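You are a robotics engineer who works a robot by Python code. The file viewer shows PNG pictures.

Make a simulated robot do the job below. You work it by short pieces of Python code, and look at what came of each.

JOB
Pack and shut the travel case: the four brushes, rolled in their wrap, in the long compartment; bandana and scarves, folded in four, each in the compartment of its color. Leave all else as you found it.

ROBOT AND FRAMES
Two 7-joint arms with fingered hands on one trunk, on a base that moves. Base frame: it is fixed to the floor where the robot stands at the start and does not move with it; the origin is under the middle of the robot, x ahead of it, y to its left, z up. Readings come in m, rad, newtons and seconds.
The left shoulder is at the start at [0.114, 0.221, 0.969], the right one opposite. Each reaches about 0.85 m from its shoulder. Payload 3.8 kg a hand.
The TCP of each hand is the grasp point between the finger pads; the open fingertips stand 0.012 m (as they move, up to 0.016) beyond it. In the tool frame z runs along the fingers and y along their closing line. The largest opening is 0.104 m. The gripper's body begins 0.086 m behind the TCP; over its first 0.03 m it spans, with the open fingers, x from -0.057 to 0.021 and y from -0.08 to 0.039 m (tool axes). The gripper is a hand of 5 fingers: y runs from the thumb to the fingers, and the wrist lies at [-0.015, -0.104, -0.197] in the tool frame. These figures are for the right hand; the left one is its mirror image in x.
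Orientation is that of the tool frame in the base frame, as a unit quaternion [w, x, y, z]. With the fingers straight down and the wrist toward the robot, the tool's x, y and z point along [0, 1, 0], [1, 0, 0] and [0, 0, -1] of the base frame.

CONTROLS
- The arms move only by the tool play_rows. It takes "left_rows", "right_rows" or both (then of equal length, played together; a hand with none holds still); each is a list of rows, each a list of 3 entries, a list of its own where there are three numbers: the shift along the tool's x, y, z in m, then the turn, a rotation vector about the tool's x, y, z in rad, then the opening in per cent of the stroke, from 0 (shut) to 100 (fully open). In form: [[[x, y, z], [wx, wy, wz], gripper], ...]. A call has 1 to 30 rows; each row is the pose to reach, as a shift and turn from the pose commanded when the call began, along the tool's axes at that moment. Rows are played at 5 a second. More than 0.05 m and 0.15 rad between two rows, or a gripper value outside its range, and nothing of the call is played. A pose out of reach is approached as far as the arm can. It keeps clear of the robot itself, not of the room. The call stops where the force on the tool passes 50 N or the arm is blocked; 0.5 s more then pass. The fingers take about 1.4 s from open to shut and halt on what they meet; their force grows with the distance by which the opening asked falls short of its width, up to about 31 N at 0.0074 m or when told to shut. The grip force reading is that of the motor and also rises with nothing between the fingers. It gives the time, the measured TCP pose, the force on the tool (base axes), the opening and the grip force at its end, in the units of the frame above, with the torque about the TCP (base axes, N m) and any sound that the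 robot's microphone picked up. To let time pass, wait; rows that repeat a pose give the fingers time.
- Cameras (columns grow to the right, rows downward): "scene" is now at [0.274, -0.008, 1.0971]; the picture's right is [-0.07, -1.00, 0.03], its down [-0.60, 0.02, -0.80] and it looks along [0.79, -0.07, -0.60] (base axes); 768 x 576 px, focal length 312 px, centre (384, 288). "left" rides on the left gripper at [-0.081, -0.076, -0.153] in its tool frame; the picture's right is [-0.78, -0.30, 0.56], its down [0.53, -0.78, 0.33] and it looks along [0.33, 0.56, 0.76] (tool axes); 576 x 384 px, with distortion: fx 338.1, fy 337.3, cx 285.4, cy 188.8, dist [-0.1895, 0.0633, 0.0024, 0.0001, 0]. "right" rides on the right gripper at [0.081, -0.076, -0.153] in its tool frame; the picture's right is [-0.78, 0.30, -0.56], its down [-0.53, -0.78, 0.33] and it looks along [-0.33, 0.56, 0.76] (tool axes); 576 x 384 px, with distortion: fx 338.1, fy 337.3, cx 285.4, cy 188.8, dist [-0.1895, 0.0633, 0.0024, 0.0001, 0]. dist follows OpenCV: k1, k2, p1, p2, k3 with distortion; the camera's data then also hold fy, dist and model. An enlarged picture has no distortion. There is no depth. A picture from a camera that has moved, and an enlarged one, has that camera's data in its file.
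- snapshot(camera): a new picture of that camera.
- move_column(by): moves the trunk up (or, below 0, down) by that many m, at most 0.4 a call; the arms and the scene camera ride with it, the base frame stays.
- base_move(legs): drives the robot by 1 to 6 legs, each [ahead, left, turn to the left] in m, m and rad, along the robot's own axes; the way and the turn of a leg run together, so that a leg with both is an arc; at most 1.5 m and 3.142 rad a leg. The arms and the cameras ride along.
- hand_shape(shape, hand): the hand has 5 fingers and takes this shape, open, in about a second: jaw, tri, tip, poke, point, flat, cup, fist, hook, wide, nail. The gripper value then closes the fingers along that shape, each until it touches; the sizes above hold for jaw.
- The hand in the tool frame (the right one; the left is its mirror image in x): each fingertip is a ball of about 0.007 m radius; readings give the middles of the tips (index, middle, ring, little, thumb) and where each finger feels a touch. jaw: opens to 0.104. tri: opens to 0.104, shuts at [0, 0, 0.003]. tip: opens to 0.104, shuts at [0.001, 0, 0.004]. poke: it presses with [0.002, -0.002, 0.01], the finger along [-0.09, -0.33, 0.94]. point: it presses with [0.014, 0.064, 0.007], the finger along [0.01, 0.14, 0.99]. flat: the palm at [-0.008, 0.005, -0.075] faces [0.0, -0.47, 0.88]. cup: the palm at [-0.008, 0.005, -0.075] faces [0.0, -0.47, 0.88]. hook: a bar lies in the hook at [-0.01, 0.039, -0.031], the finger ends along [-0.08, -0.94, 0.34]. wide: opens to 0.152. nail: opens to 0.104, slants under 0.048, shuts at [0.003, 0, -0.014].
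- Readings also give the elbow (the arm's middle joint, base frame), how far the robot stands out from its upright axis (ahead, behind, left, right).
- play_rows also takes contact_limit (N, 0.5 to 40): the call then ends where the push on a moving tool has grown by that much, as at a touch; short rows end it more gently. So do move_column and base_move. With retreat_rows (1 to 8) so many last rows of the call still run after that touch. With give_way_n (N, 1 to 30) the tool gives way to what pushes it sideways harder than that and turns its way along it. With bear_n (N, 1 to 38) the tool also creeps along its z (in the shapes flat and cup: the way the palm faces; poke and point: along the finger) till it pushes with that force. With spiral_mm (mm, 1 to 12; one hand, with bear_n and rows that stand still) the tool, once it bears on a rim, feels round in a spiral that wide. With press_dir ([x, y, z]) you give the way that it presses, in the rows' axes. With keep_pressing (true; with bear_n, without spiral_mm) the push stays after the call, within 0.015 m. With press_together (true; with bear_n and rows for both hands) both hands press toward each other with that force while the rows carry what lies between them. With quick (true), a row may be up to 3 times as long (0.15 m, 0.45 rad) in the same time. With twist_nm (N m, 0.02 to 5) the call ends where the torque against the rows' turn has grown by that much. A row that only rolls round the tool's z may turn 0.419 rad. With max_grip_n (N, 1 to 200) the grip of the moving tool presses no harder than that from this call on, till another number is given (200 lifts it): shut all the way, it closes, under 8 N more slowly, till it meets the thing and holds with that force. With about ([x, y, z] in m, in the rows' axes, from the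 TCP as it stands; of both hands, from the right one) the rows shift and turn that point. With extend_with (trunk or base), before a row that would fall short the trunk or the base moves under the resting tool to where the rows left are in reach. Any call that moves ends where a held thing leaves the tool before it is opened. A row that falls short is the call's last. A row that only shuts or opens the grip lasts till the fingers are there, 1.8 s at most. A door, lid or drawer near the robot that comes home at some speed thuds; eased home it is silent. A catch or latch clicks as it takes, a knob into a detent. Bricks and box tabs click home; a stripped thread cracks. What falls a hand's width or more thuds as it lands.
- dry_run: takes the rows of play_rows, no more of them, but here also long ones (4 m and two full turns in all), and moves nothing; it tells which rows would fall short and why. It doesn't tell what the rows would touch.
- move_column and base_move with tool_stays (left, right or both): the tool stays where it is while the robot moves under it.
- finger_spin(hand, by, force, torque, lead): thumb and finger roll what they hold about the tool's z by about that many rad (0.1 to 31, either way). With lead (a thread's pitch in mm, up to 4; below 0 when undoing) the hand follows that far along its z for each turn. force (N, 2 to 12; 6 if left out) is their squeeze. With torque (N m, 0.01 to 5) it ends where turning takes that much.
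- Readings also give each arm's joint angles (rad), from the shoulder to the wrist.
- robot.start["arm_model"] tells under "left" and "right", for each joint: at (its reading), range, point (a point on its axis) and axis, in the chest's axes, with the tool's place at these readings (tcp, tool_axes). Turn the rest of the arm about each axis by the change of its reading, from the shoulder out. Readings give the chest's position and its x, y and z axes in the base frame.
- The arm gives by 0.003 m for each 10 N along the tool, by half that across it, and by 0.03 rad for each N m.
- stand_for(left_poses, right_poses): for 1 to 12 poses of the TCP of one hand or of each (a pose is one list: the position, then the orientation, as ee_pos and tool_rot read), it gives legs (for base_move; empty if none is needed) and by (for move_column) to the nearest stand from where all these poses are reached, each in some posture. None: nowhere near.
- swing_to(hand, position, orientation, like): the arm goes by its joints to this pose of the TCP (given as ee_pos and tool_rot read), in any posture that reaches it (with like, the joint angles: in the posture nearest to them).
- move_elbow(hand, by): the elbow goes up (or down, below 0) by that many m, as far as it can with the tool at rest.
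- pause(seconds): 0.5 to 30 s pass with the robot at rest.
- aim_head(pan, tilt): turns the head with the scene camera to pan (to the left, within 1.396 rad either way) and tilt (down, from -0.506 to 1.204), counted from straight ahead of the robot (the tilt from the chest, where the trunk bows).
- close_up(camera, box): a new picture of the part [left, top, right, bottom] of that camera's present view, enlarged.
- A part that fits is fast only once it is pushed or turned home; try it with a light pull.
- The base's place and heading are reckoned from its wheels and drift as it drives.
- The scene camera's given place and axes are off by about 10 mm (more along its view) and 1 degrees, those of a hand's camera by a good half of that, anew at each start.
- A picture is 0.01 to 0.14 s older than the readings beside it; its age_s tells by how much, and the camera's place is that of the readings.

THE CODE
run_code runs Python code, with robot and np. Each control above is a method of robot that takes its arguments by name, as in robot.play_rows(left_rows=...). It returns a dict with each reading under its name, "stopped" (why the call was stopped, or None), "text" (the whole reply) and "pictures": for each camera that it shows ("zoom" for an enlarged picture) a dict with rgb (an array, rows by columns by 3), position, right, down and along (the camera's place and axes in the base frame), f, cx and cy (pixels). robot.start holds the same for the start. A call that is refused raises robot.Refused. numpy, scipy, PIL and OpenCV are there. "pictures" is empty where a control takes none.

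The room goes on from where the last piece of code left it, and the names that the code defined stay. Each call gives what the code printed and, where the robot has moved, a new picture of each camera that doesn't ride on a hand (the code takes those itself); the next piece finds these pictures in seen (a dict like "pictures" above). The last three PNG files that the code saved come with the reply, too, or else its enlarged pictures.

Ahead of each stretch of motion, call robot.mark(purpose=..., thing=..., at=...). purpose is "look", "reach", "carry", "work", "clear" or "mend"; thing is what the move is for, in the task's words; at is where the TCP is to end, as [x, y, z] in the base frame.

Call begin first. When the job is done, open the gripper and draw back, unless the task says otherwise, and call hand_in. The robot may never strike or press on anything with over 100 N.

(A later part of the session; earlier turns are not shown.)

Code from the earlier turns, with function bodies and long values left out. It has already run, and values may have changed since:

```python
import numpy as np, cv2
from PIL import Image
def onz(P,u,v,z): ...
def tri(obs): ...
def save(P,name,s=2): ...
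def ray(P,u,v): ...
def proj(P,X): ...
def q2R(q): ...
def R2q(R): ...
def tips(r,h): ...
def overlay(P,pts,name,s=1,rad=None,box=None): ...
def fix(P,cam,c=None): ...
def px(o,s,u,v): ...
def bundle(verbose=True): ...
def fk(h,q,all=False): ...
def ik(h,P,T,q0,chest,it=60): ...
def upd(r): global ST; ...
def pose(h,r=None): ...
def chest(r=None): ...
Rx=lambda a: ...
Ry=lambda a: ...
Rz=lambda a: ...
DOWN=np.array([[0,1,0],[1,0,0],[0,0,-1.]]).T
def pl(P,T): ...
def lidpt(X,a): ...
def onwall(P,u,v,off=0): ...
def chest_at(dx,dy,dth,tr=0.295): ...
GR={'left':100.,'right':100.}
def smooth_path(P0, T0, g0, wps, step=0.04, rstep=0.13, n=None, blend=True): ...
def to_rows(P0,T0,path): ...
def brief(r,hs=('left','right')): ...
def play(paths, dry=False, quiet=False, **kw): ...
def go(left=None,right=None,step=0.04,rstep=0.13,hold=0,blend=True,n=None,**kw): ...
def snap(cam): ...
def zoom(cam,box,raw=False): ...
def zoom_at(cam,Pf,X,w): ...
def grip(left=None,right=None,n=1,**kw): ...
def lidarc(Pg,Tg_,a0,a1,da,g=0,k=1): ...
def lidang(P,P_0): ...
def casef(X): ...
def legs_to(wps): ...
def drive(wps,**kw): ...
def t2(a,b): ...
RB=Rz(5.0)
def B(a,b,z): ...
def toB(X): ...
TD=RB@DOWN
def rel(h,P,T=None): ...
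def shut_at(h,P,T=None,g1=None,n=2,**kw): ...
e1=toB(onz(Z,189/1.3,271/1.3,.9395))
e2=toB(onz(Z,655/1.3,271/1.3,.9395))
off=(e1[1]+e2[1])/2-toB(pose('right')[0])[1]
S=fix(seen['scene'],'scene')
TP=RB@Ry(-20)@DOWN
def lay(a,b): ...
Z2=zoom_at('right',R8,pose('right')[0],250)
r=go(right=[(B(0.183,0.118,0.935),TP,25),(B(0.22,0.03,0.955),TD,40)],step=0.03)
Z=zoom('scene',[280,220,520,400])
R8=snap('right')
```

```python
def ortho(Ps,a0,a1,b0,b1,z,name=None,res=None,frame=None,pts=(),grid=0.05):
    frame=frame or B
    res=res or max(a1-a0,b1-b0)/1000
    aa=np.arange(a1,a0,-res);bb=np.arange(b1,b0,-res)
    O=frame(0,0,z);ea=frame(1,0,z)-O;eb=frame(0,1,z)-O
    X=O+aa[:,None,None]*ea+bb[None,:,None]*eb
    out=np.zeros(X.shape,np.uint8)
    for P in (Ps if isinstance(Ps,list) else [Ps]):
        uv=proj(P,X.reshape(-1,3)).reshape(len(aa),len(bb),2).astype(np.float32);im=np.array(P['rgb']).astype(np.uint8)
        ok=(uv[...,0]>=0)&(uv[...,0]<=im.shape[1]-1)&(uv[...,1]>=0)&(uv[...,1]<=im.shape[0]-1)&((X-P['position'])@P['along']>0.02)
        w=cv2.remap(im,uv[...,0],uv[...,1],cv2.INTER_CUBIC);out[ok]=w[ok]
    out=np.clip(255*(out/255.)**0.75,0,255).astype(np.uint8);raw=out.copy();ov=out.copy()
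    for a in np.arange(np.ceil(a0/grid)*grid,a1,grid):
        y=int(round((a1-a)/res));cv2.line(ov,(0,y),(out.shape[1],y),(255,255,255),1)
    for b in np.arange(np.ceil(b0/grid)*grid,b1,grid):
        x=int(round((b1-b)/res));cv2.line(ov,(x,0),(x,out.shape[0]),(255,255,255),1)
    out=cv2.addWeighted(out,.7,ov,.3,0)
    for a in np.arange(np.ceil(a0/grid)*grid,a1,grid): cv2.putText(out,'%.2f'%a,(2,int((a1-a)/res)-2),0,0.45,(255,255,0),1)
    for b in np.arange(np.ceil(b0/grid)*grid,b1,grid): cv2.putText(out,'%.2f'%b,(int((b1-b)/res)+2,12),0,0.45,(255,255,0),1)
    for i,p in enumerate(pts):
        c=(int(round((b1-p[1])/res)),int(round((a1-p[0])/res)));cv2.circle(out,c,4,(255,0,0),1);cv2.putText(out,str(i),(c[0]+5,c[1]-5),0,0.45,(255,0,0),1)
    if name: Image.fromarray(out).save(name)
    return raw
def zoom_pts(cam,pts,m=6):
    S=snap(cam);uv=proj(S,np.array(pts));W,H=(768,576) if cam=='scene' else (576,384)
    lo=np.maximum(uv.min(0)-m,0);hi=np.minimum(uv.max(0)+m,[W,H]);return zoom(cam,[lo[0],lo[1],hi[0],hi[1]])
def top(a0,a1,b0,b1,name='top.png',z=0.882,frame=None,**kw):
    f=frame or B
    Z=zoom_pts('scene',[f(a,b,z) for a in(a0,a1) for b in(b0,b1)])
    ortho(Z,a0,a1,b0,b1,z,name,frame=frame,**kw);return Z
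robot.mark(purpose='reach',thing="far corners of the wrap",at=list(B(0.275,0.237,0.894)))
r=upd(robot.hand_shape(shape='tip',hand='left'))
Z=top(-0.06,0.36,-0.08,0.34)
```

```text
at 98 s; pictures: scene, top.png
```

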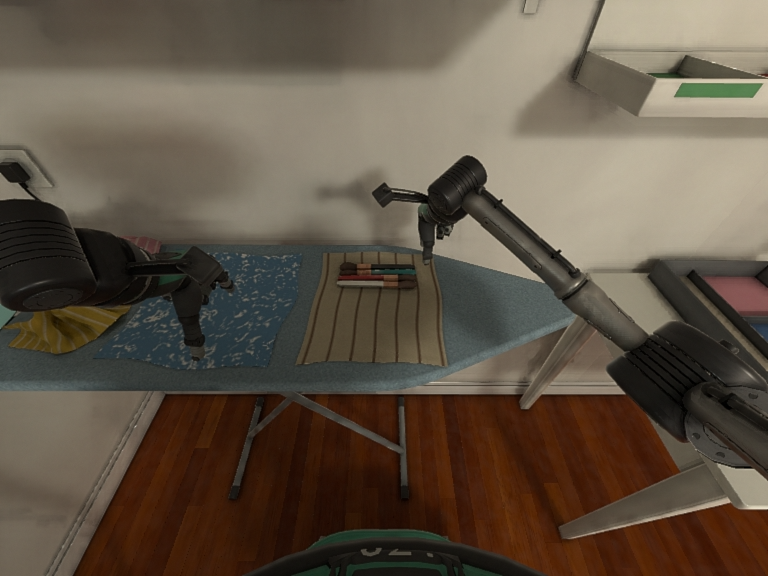

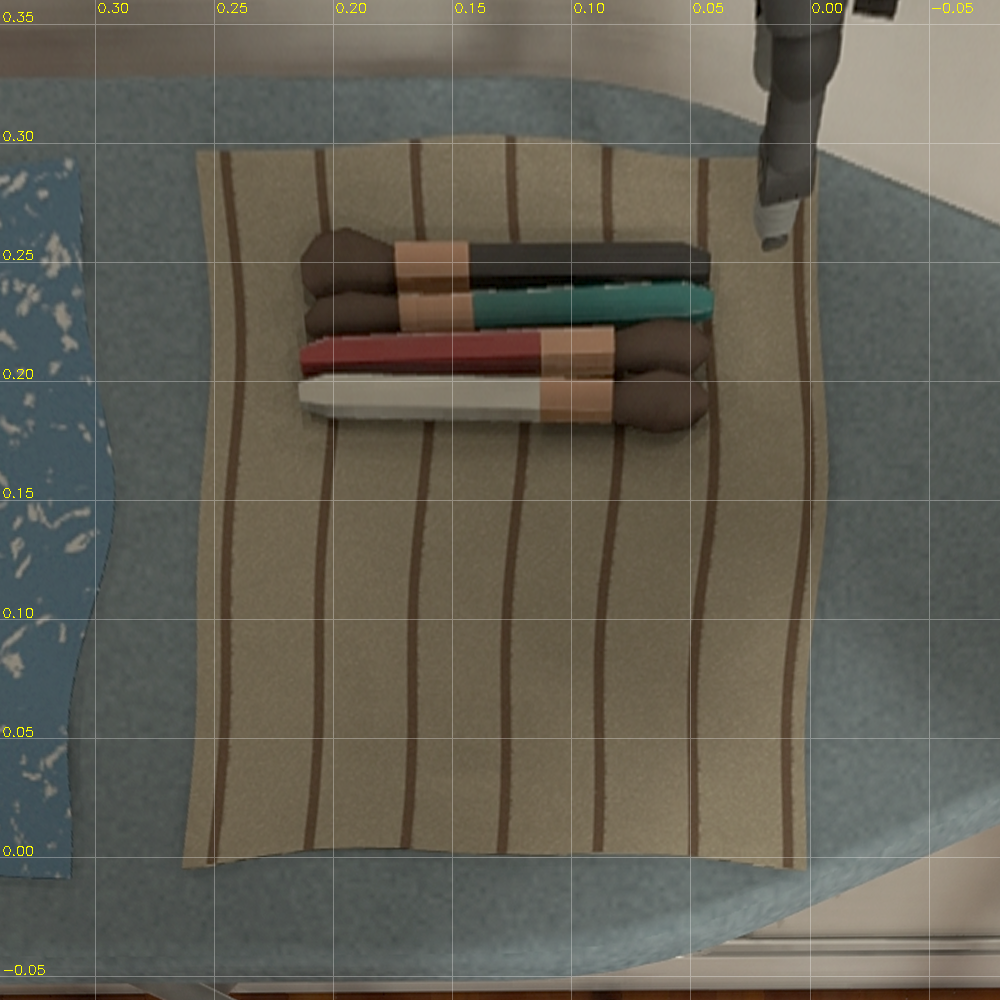

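```python
def TY(yaw,pitch=0,roll=0): return RB@Rx(roll)@Ry(-pitch)@Rz(yaw)@DOWN
wl=[(B(0.15,0.27,0.99),TY(-25),50),(B(0.273,0.234,0.94),TY(-45),28),(B(0.273,0.234,0.899),TY(-45),28)]
wr=[(B(0.272,0.020,0.94),TY(45),28),(B(0.272,0.020,0.899),TY(45),28)]
r=go(left=wl,right=wr,dry=True)
if 'every row' in r['text']:
    r=go(left=wl,right=wr,step=0.035,hold=1)
    Ra=snap('right');La=snap('left')
    Za=zoom_at('right',Ra,pose('right')[0],280);Zl=zoom_at('left',La,pose('left')[0],280)
    Image.fromarray(np.hstack([Zl['rgb'],Za['rgb']])).save('a.png')
```

```text
every row is in reach
left fingertips at the last pose, as now bent (base frame): [[0.939, 0.885, 0.896], [0.899, 0.932, 0.944], [0.906, 0.947, 0.952], [0.912, 0.958, 0.956], [0.85, 0.961, 0.897]]
right fingertips at the last pose, as now bent (base frame): [[0.93, 0.731, 0.896], [0.915, 0.701, 0.948], [0.926, 0.688, 0.955], [0.935, 0.679, 0.962], [0.894, 0.688, 0.897]]
t 101.4 stopped: None 
  left [0.8957, 0.9223, 0.8994] F [-0.1, 0.7, -0.3] w 0.0267 gf 0.1 q [1.147, 0.38, -0.937, 0.92, 1.236, -1.023, -0.49] el [0.5059, 1.0681, 1.1071] []
  right [0.9115, 0.709, 0.8984] F [0.3, 0.2, -0.4] w 0.0281 gf 0.1 q [1.07, 0.274, -0.761, 0.944, 1.023, -1.086, -0.436] el [0.5563, 0.4833, 1.0832] []
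  NOTE: left joints allow a turn about the tool's z of: [0.349, -1.92] | right joints allow a turn about the tool's z of: [1.745, -0.349]
at 101 s; pictures: scene, a.png
```

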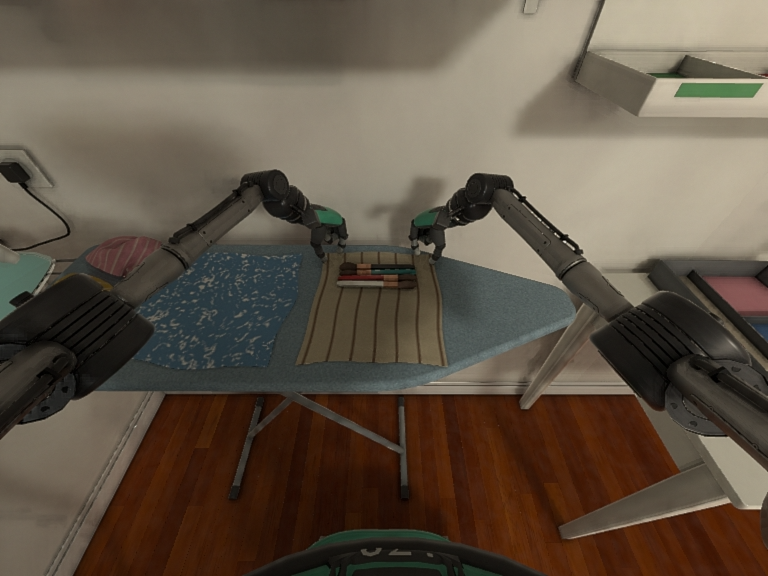

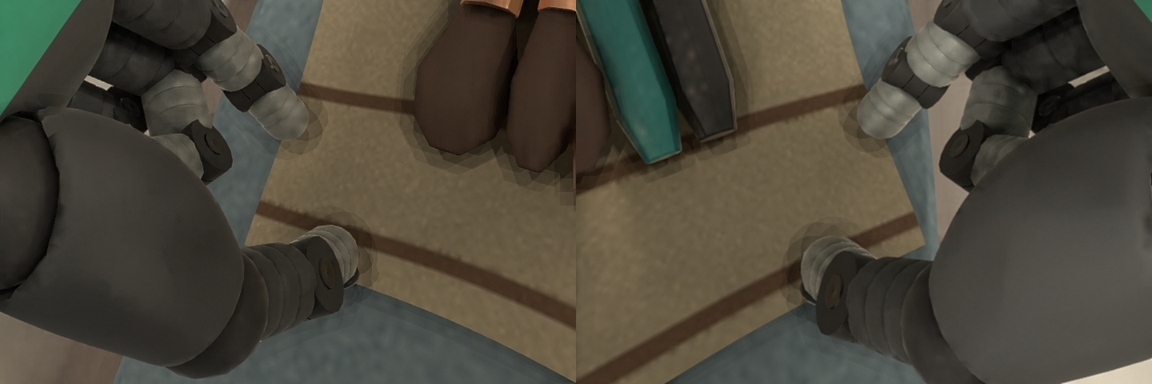

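```python
def pinch(hs,bear=4,n0=5,n1=2,mg=20,**kw):
    a={h+'_rows':[[[0,0,0],[0,0,0],GR[h]]]*n0+[[[0,0,0],[0,0,0],0.]]*n1 for h in hs}
    r=upd(robot.play_rows(**a,bear_n=bear,max_grip_n=mg,**kw))
    for h in hs: GR[h]=0.
    brief(r,hs);return r
def hands_view(w=280,name='a.png',hs=('left','right'),s=1.0):
    ims=[];out={}
    for h in hs:
        P=snap(h);Z=zoom_at(h,P,pose(h)[0],w);ims.append(Z['rgb']);out[h]=Z;out[h+'_full']=P
    im=np.hstack(ims).astype(np.uint8);im=np.clip(255*(im/255.)**0.8,0,255).astype(np.uint8)
    im=Image.fromarray(im);im.resize((int(im.width*s),int(im.height*s)),Image.LANCZOS).save(name);return out
robot.mark(purpose='work',thing='wrap (pinch its far corners)',at=list(B(0.272,0.02,0.893)))
r=pinch(['left','right'])
print(r['left_fingertips'],r['right_fingertips'])
V=hands_view(s=1.2)
```

```text
t 103.9 stopped: None 
  left [0.8961, 0.9216, 0.8912] F [-1.0, 0.0, 3.7] w 0.0 gf 6.9 q [1.136, 0.37, -0.934, 0.901, 1.237, -1.007, -0.508] el [0.5046, 1.0667, 1.1006] []
  right [0.9107, 0.7085, 0.8911] F [-2.3, -1.0, 5.3] w 0.0 gf 0.1 q [1.061, 0.267, -0.761, 0.927, 1.023, -1.07, -0.45] el [0.5563, 0.4878, 1.0823] []
  NOTE: left joints allow a turn about the tool's z of: [0.349, -1.92] | right joints allow a turn about the tool's z of: [1.745, -0.349]
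[[-0.0011, 0.0079, 0.0039], [0.0086, -0.0029, -0.0471], [0.0248, -0.0073, -0.0543], [0.0365, -0.0081, -0.0618], [0.0004, -0.0036, 0.0035]] [[0.0024, 0.0034, 0.0045], [-0.0092, -0.0045, -0.0468], [-0.0246, -0.0067, -0.0545], [-0.0361, -0.0071, -0.0625], [0.0001, -0.009, 0.0036]]
at 104 s; pictures: scene, a.png
```

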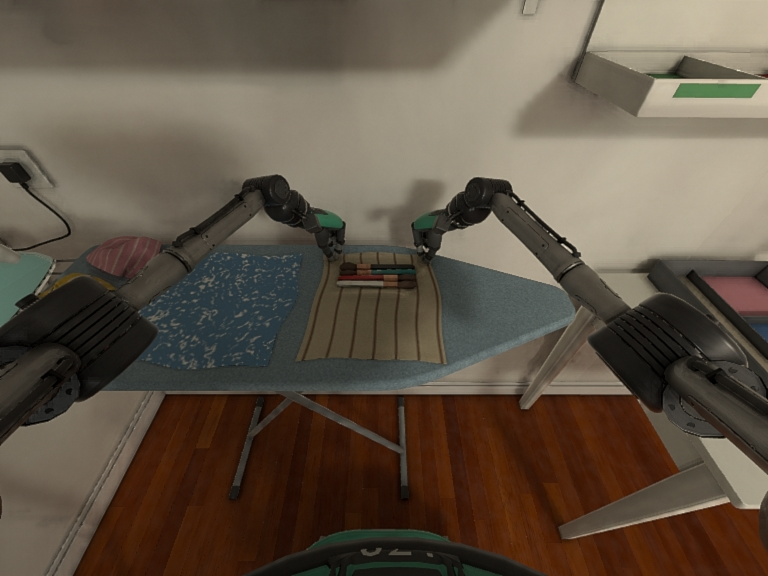

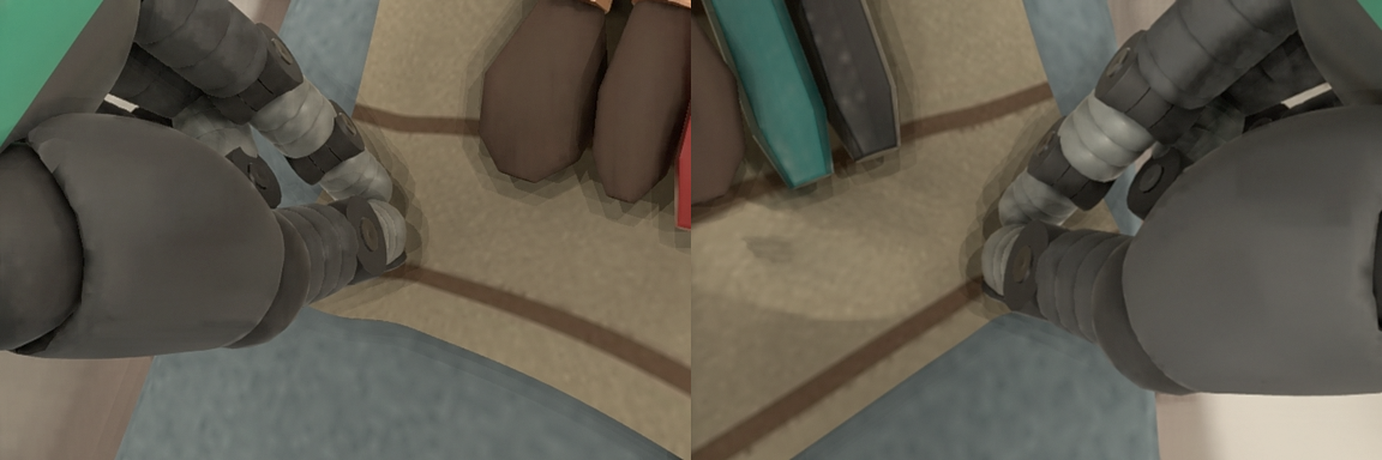

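```python
robot.mark(purpose='work',thing='wrap (fold its edge over the brushes)',at=list(B(0.16,0.02,0.90)))
r=go(left=[(B(0.268,0.234,0.905),TY(-45),0),(B(0.26,0.234,0.922),TY(-45),0)],right=[(B(0.267,0.020,0.905),TY(45),0),(B(0.26,0.020,0.922),TY(45),0)],step=0.01)
V=hands_view(s=1.2,w=400)
Z=zoom('scene',[280,210,480,360]);save(Z,'b.png',1.3)
```

```text
t 105.5 stopped: None 
  left [0.8822, 0.9229, 0.9209] F [-0.7, 0.3, -0.6] w 0.0 gf 20.2 q [1.131, 0.447, -0.925, 1.063, 1.218, -1.068, -0.41] el [0.4934, 1.0887, 1.1022] []
  right [0.9026, 0.7084, 0.9194] F [0.7, 0.6, 0.7] w 0.0 gf 19.9 q [1.056, 0.314, -0.752, 1.058, 1.009, -1.138, -0.372] el [0.5553, 0.4728, 1.083] []
  NOTE: left joints allow a turn about the tool's z of: [0.524, -2.094] | right joints allow a turn about the tool's z of: [1.92, -0.524]
at 108 s; pictures: scene, a.png, b.png
```

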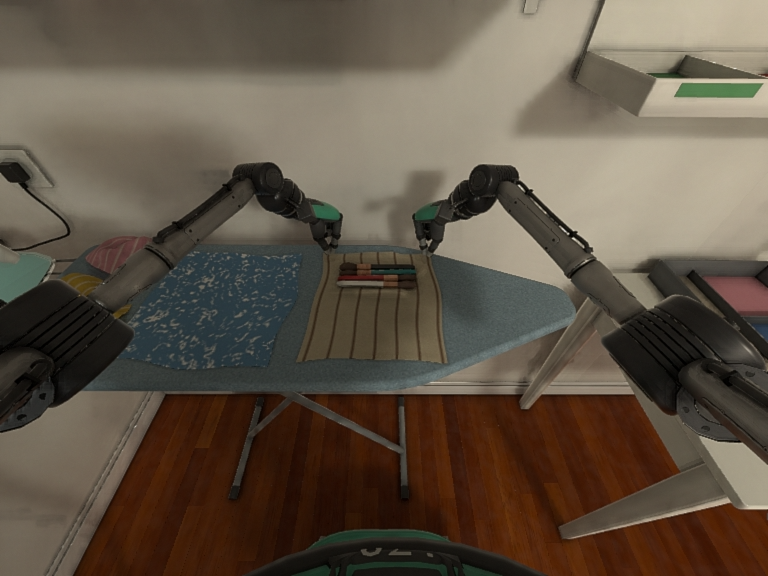

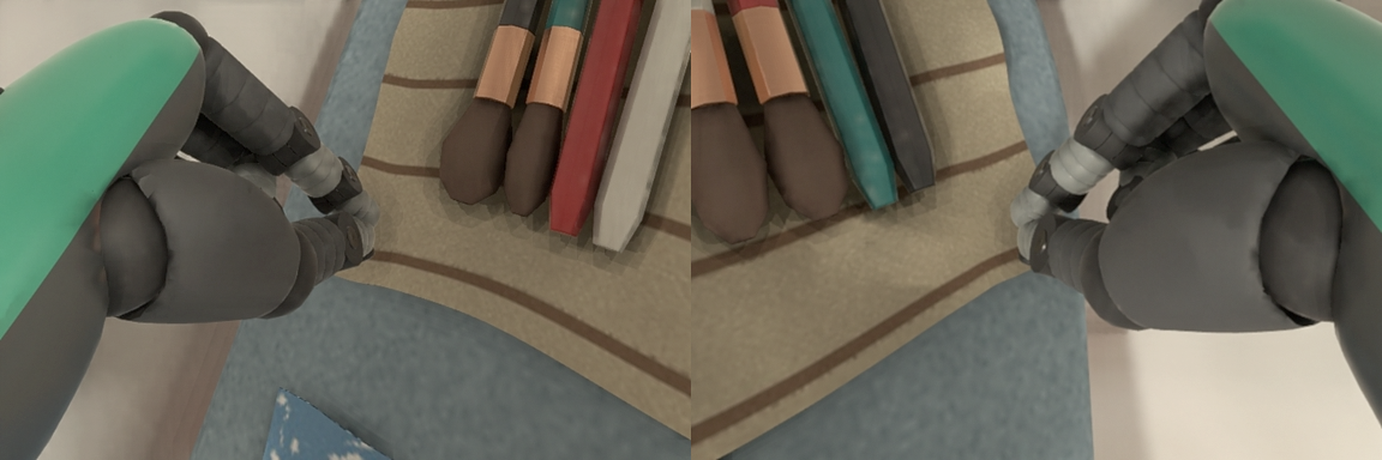

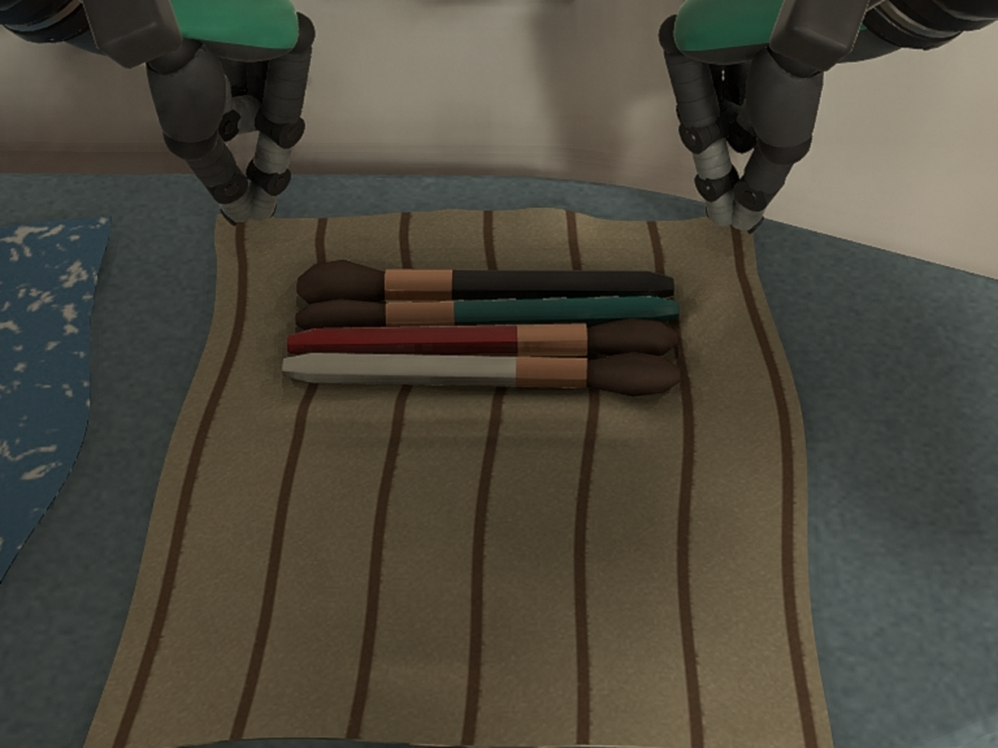

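```python
print(toB(tri([(V['left'],362/1.2,161/1.2),(Z,320/1.3,219/1.3)])[0]),toB(tri([(V['right'],(1026-691)/1.2,146/1.2),(Z,653/1.3,222/1.3)])[0]))
Z1=zoom('scene',[305,232,365,277]);Z2=zoom('scene',[400,232,460,277])
Image.fromarray(np.hstack([Z1['rgb'],Z2['rgb']])).save('a.png')
Z=top(-0.06,0.36,-0.08,0.34)
```

```text
[0.2948 0.2075 0.8812] [0.2995 0.0485 0.8773]
at 112 s; pictures: a.png, top.png
```

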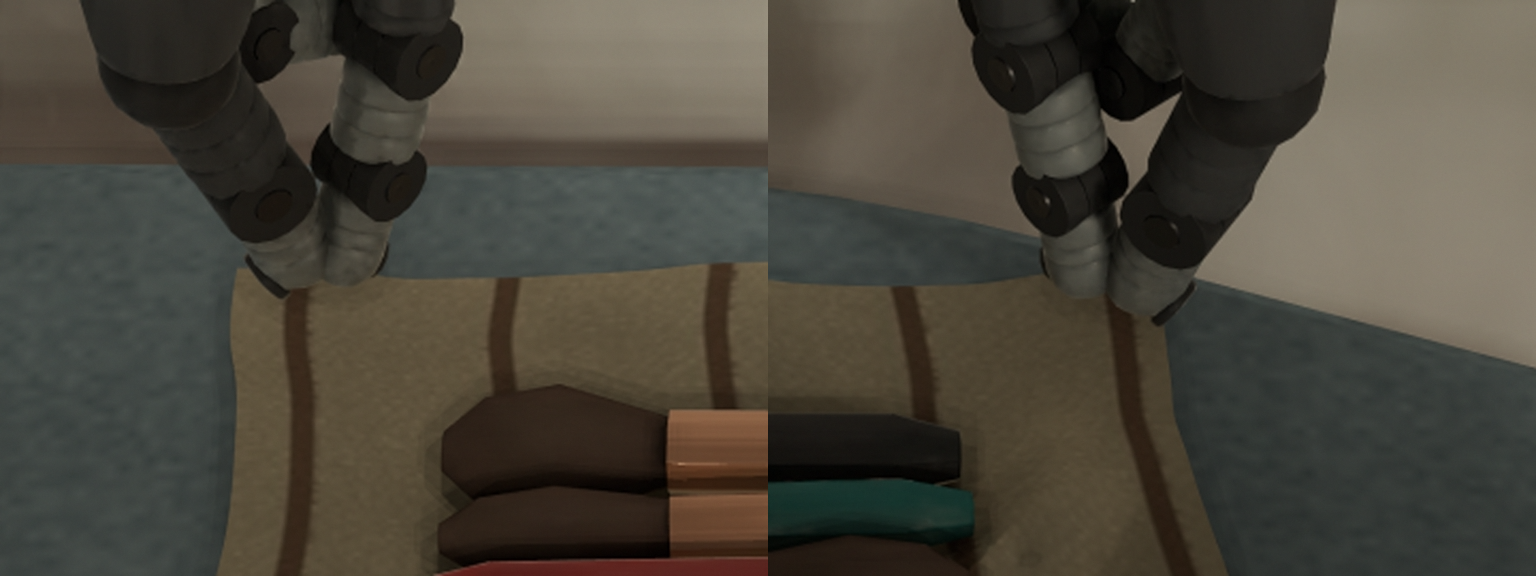

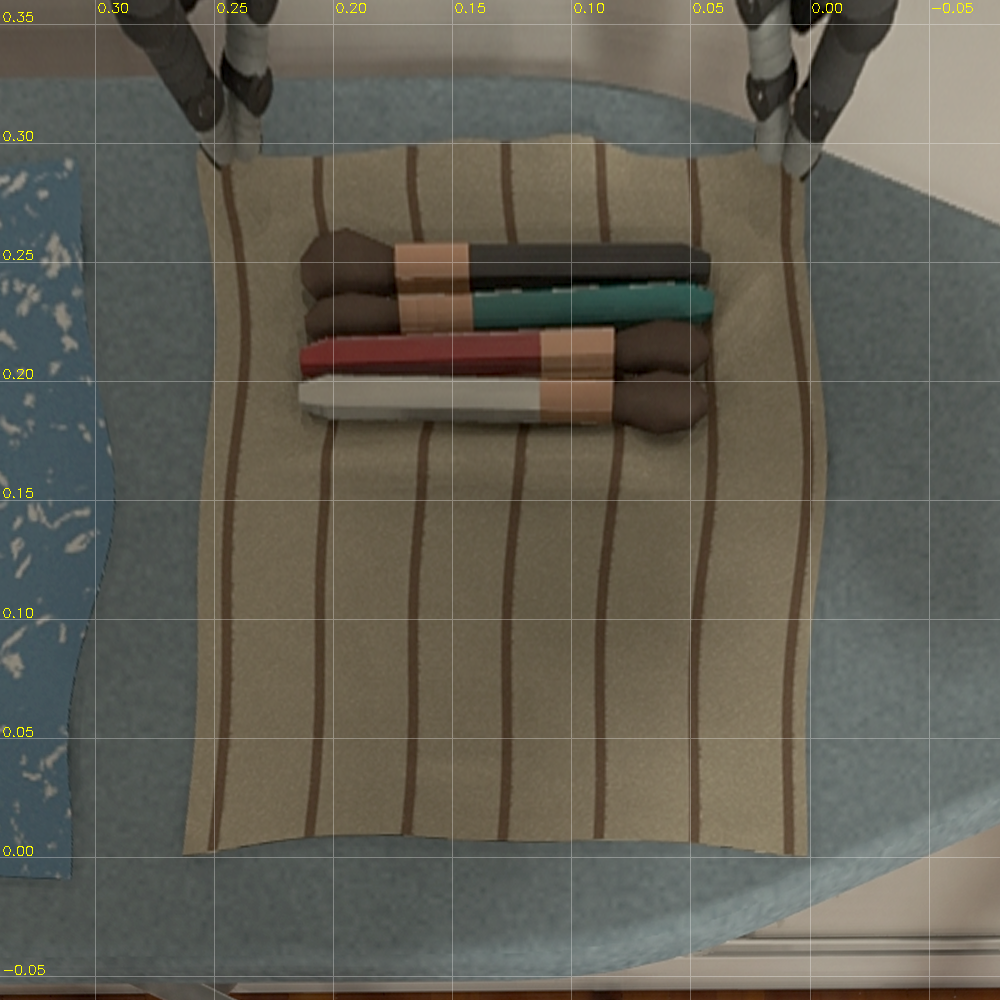

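```python
robot.mark(purpose='mend',thing='wrap (pinch its far corners again, wider)',at=list(B(0.266,0.036,0.893)))
wl=[(B(0.266,0.220,0.915),TY(-55),57),(B(0.266,0.220,0.899),TY(-55),57)]
wr=[(B(0.265,0.039,0.915),TY(55),57),(B(0.265,0.039,0.899),TY(55),57)]
r=go(left=wl,right=wr,dry=True)
if 'every row' in r['text']:
    r=go(left=wl,right=wr,step=0.006,hold=1)
    print([toB(t) for t in tips(r,'left')[[0,4]]],[toB(t) for t in tips(r,'right')[[0,4]]])
    V=hands_view(s=1.2,w=340)
```

```text
every row is in reach
left fingertips at the last pose, as now bent (base frame): [[0.89, 0.903, 0.895], [0.894, 0.916, 0.957], [0.904, 0.928, 0.963], [0.912, 0.937, 0.968], [0.888, 0.911, 0.896]]
right fingertips at the last pose, as now bent (base frame): [[0.902, 0.732, 0.896], [0.908, 0.721, 0.947], [0.92, 0.711, 0.955], [0.93, 0.704, 0.962], [0.901, 0.721, 0.897]]
t 115.1 stopped: None 
  left [0.8885, 0.9083, 0.8978] F [-0.3, 0.0, 0.3] w 0.0589 gf 0.2 q [1.148, 0.34, -0.902, 0.862, 1.318, -1.08, -0.712] el [0.5068, 1.0622, 1.1036] []
  right [0.9028, 0.7279, 0.9004] F [0.7, -0.1, 0.0] w 0.0592 gf 0.1 q [1.093, 0.225, -0.749, 0.876, 1.103, -1.127, -0.641] el [0.56, 0.5004, 1.0915] []
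  NOTE: left joints allow a turn about the tool's z of: [0.349, -2.094] | right joints allow a turn about the tool's z of: [1.92, -0.349]
[array([0.2869, 0.1891, 0.8938]), array([0.2438, 0.2504, 0.8944])] [array([0.2854, 0.0695, 0.897 ]), array([0.2417, 0.0081, 0.8968])]
at 115 s; pictures: scene, a.png
```

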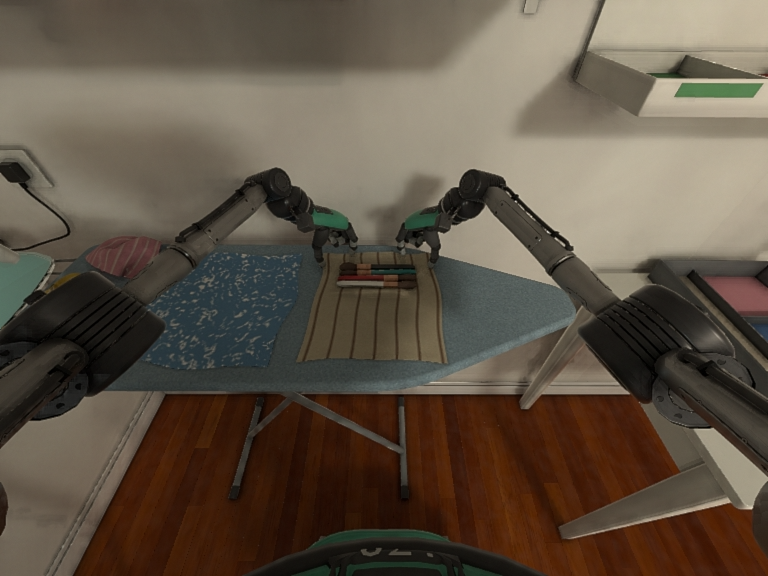

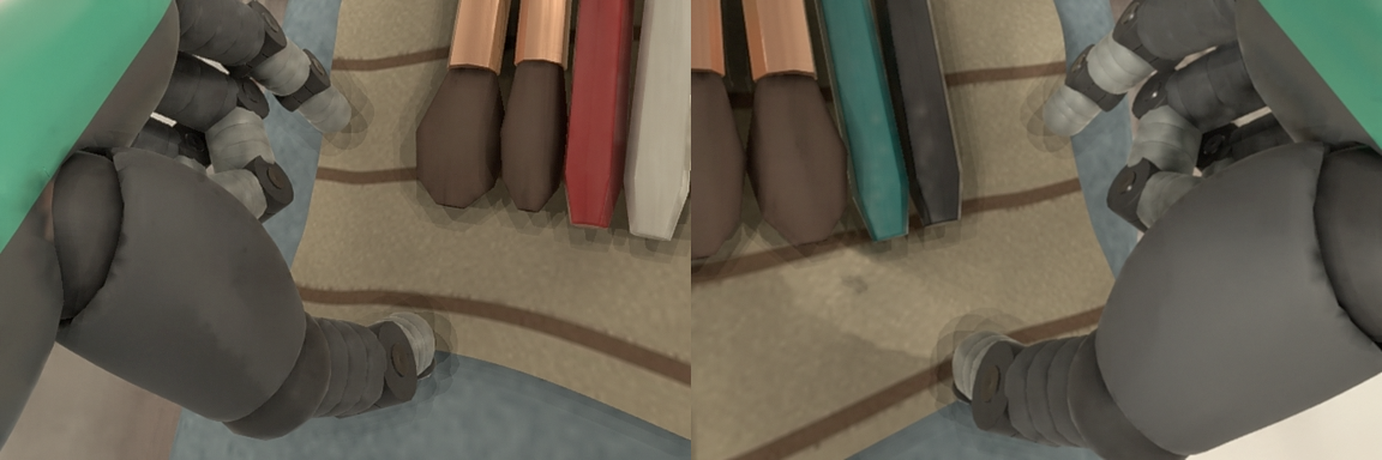

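```python
def pinch(tg,bear=5,n0=5,n1=2,mg=20,gs=None,**kw):
    # tg: {hand: xy target or None}; the tool keeps its height and creeps down by bear_n
    a={}
    for h,P in tg.items():
        P0,T0=pose(h);d=[0.,0.,0.] if P is None else [float(v) for v in T0.T@np.array([P[0]-P0[0],P[1]-P0[1],0])]
        a[h+'_rows']=[[d,[0,0,0],GR[h]]]*n0+[[d,[0,0,0],float(g)] for g in (gs or [])]+[[d,[0,0,0],0.]]*n1
    r=upd(robot.play_rows(**a,bear_n=bear,max_grip_n=mg,**kw))
    for h in tg: GR[h]=0.
    brief(r,list(tg));return r
r=pinch({'left':B(0.266,0.214,0),'right':B(0.264,0.043,0)},bear=6,n0=6)
print(r['left_fingertips'],r['right_fingertips'])
V=hands_view(s=1.2,w=340)
Z1=zoom('scene',[300,232,372,286]);Z2=zoom('scene',[385,232,457,286])
Image.fromarray(np.hstack([Z1['rgb'],Z2['rgb']])).save('b.png')
```

```text
t 117.3 stopped: None 
  left [0.8893, 0.9021, 0.8917] F [-1.0, -0.8, 6.4] w 0.0523 gf 0.1 q [1.145, 0.318, -0.904, 0.834, 1.312, -1.065, -0.723] el [0.5125, 1.052, 1.104] []
  right [0.9003, 0.7331, 0.8914] F [0.9, 0.9, 6.0] w 0.0544 gf 0.2 q [1.087, 0.204, -0.752, 0.846, 1.098, -1.103, -0.656] el [0.5592, 0.5072, 1.0883] [('right_touch', [[0.0024, 0.0355, 0.0129], None, None, None, None])]
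  NOTE: left joints allow a turn about the tool's z of: [0.175, -2.094] | right joints allow a turn about the tool's z of: [1.92, -0.175]
[[-0.0006, 0.0331, 0.0051], [0.0096, -0.0044, -0.0469], [0.0256, -0.0069, -0.0563], [0.0365, -0.0092, -0.062], [0.0007, -0.0357, 0.0021]] [[0.0006, 0.0319, 0.0047], [-0.0087, -0.0038, -0.0464], [-0.024, -0.0071, -0.0552], [-0.0356, -0.0081, -0.0613], [0.0006, -0.0381, 0.0036]]
at 117 s; pictures: scene, a.png, b.png
```

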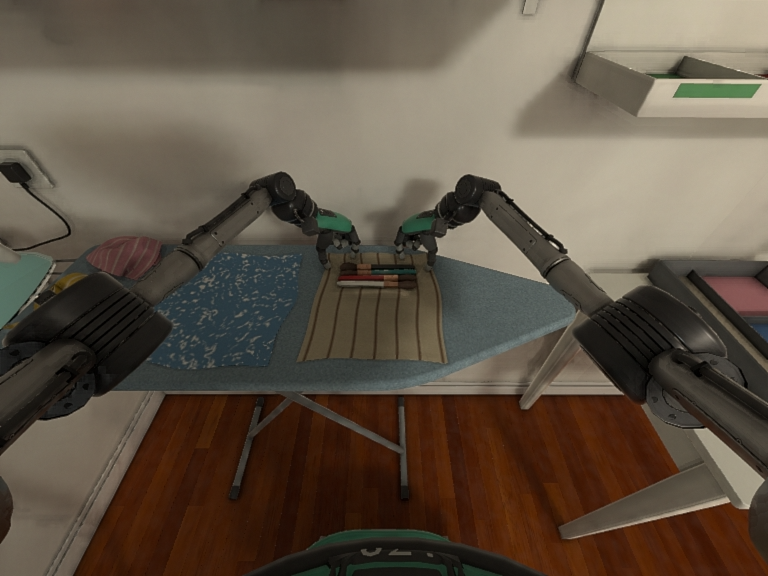

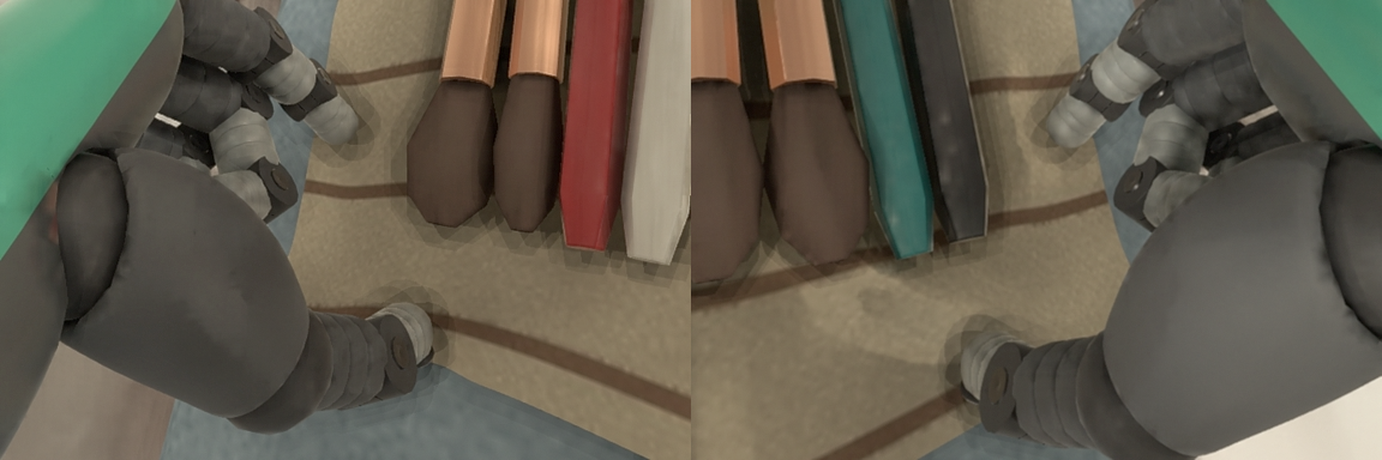

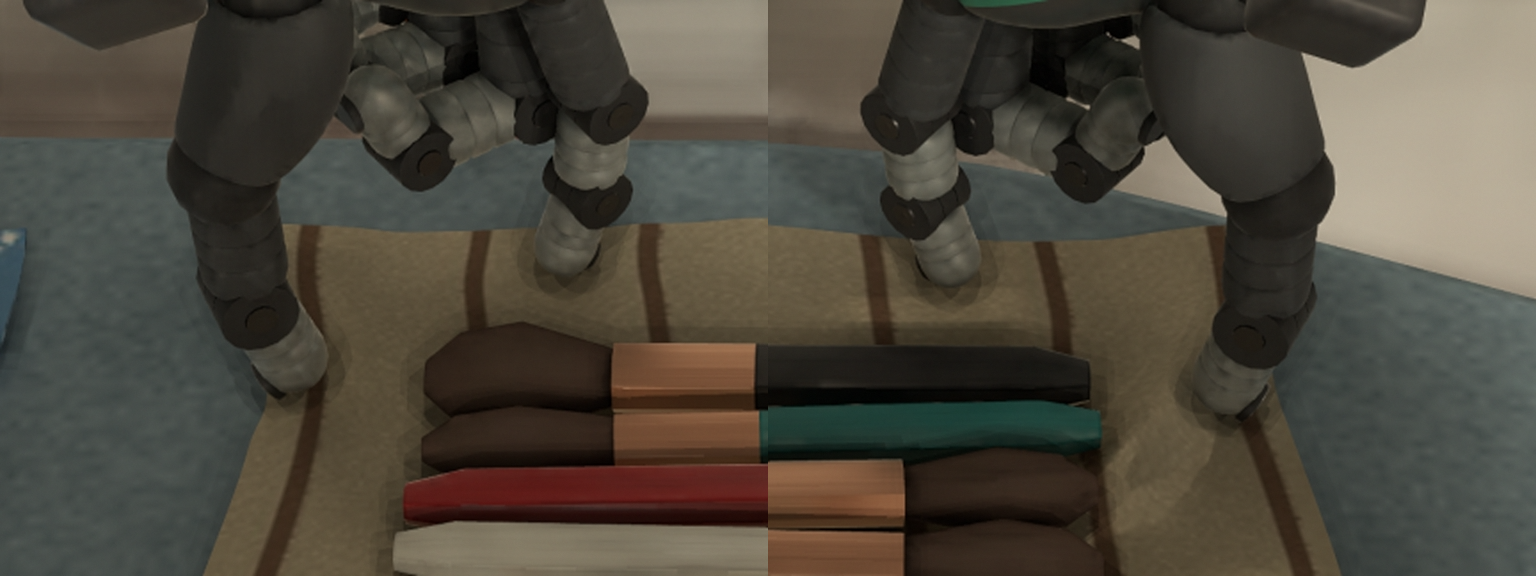

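```python
r=grip(left=0,right=0,n=2,max_grip_n=200)
print(r['left_fingertips'],r['right_fingertips'])
V=hands_view(s=1.2,w=340)
Z1=zoom('scene',[300,232,372,286]);Z2=zoom('scene',[385,232,457,286])
Image.fromarray(np.hstack([Z1['rgb'],Z2['rgb']])).save('b.png')
```

```text
t 118.2 stopped: None 
  left [0.8884, 0.9034, 0.8917] F [-2.1, 2.0, 6.9] w 0.0391 gf 0.0 q [1.147, 0.319, -0.904, 0.834, 1.311, -1.066, -0.721] el [0.5109, 1.0522, 1.1014] []
  right [0.9001, 0.7334, 0.8915] F [0.5, 1.3, 4.9] w 0.0486 gf 0.1 q [1.087, 0.204, -0.75, 0.846, 1.1, -1.103, -0.656] el [0.5592, 0.5072, 1.0883] [('right_touch', [[0.0033, 0.0294, 0.0125], None, None, None, None])]
  NOTE: left joints allow a turn about the tool's z of: [0.175, -2.094] | right joints allow a turn about the tool's z of: [1.92, -0.175]
[[0.0008, 0.0226, 0.0038], [0.0096, -0.0044, -0.0469], [0.0256, -0.0069, -0.0563], [0.0365, -0.0092, -0.062], [0.0001, -0.0309, 0.0019]] [[-0.0003, 0.0272, 0.0045], [-0.0087, -0.0038, -0.0464], [-0.024, -0.0071, -0.0552], [-0.0356, -0.0081, -0.0613], [0.0006, -0.0381, 0.0036]]
at 118 s; pictures: scene, a.png, b.png
```

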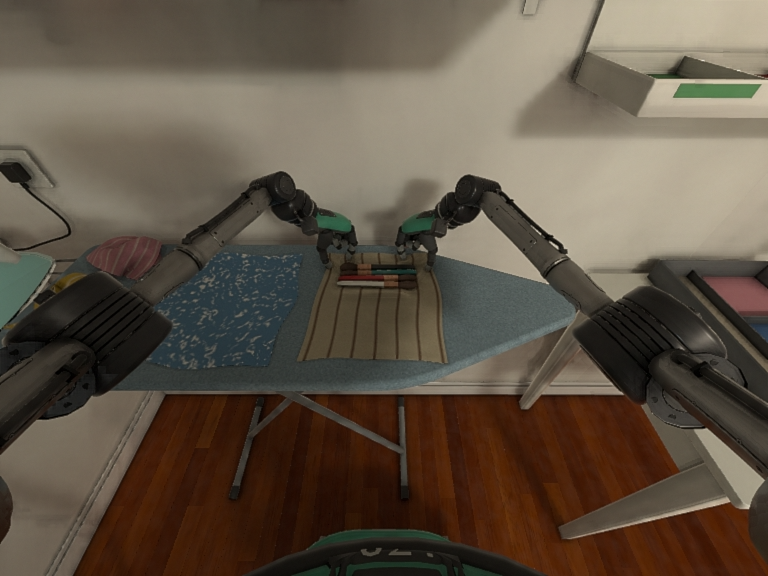

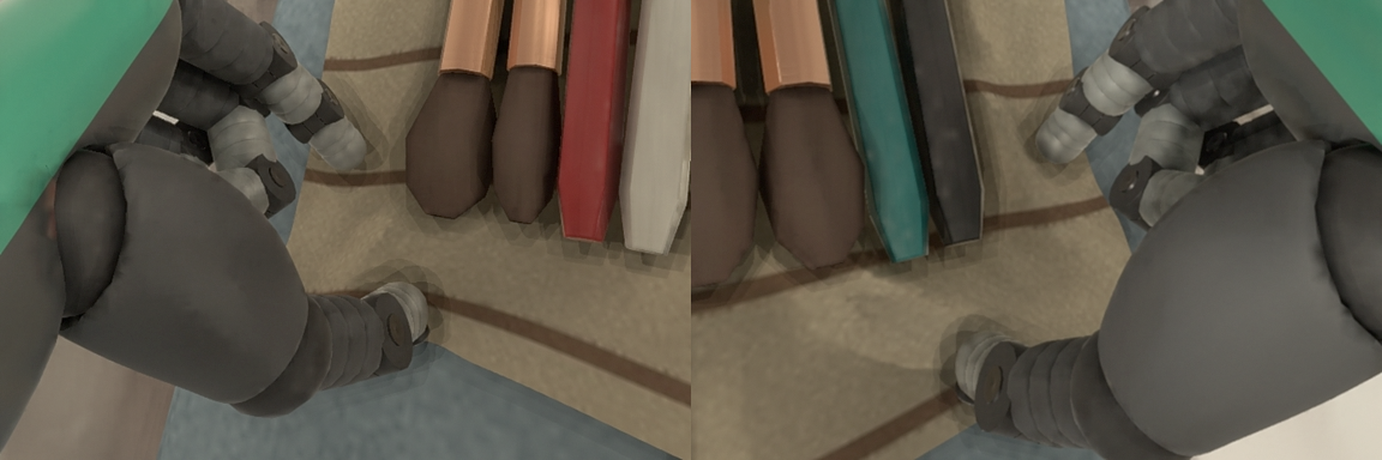

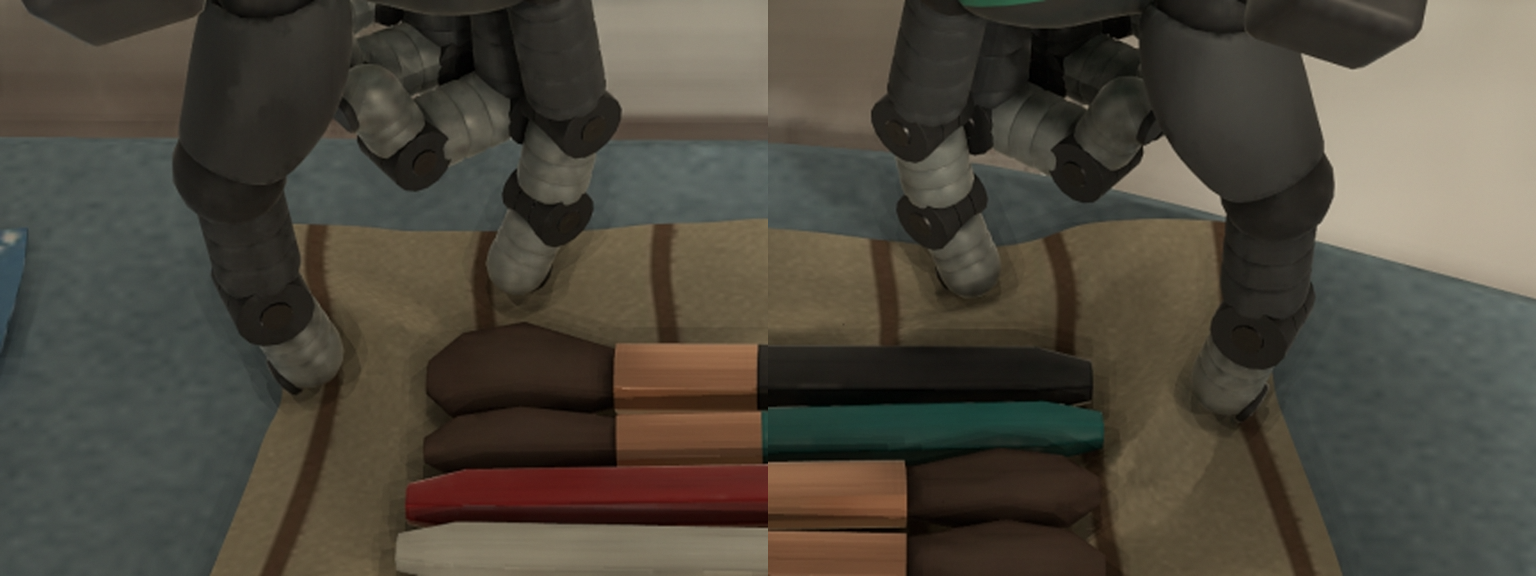

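```python
r=grip(left=0,right=0,n=8,bear_n=3)
print(r['left_fingertips'],r['right_fingertips'])
V=hands_view(s=1.2,w=340)
Z1=zoom('scene',[300,232,372,286]);Z2=zoom('scene',[385,232,457,286])
Image.fromarray(np.hstack([Z1['rgb'],Z2['rgb']])).save('b.png')
```

```text
t 120.6 stopped: None 
  left [0.8888, 0.902, 0.8909] F [-1.4, -0.2, 2.4] w 0.0002 gf 30.9 q [1.145, 0.319, -0.904, 0.836, 1.311, -1.068, -0.719] el [0.5109, 1.0522, 1.1014] []
  right [0.9021, 0.7326, 0.8893] F [-0.4, -0.5, 0.4] w 0.004 gf 30.6 q [1.086, 0.206, -0.75, 0.843, 1.098, -1.103, -0.658] el [0.5572, 0.5038, 1.0876] []
  NOTE: left joints allow a turn about the tool's z of: [0.175, -2.094] | right joints allow a turn about the tool's z of: [1.92, -0.175]
[[-0.003, -0.0055, 0.0011], [0.0096, -0.004, -0.052], [0.025, -0.0069, -0.0601], [0.0356, -0.0075, -0.0649], [0.0002, -0.0177, 0.0015]] [[0.0067, -0.0216, -0.0088], [-0.0091, -0.0003, -0.0572], [-0.0252, -0.0049, -0.0662], [-0.0368, -0.0055, -0.0694], [-0.0031, 0.0117, -0.0087]]
at 124 s; pictures: scene, a.png, b.png
```

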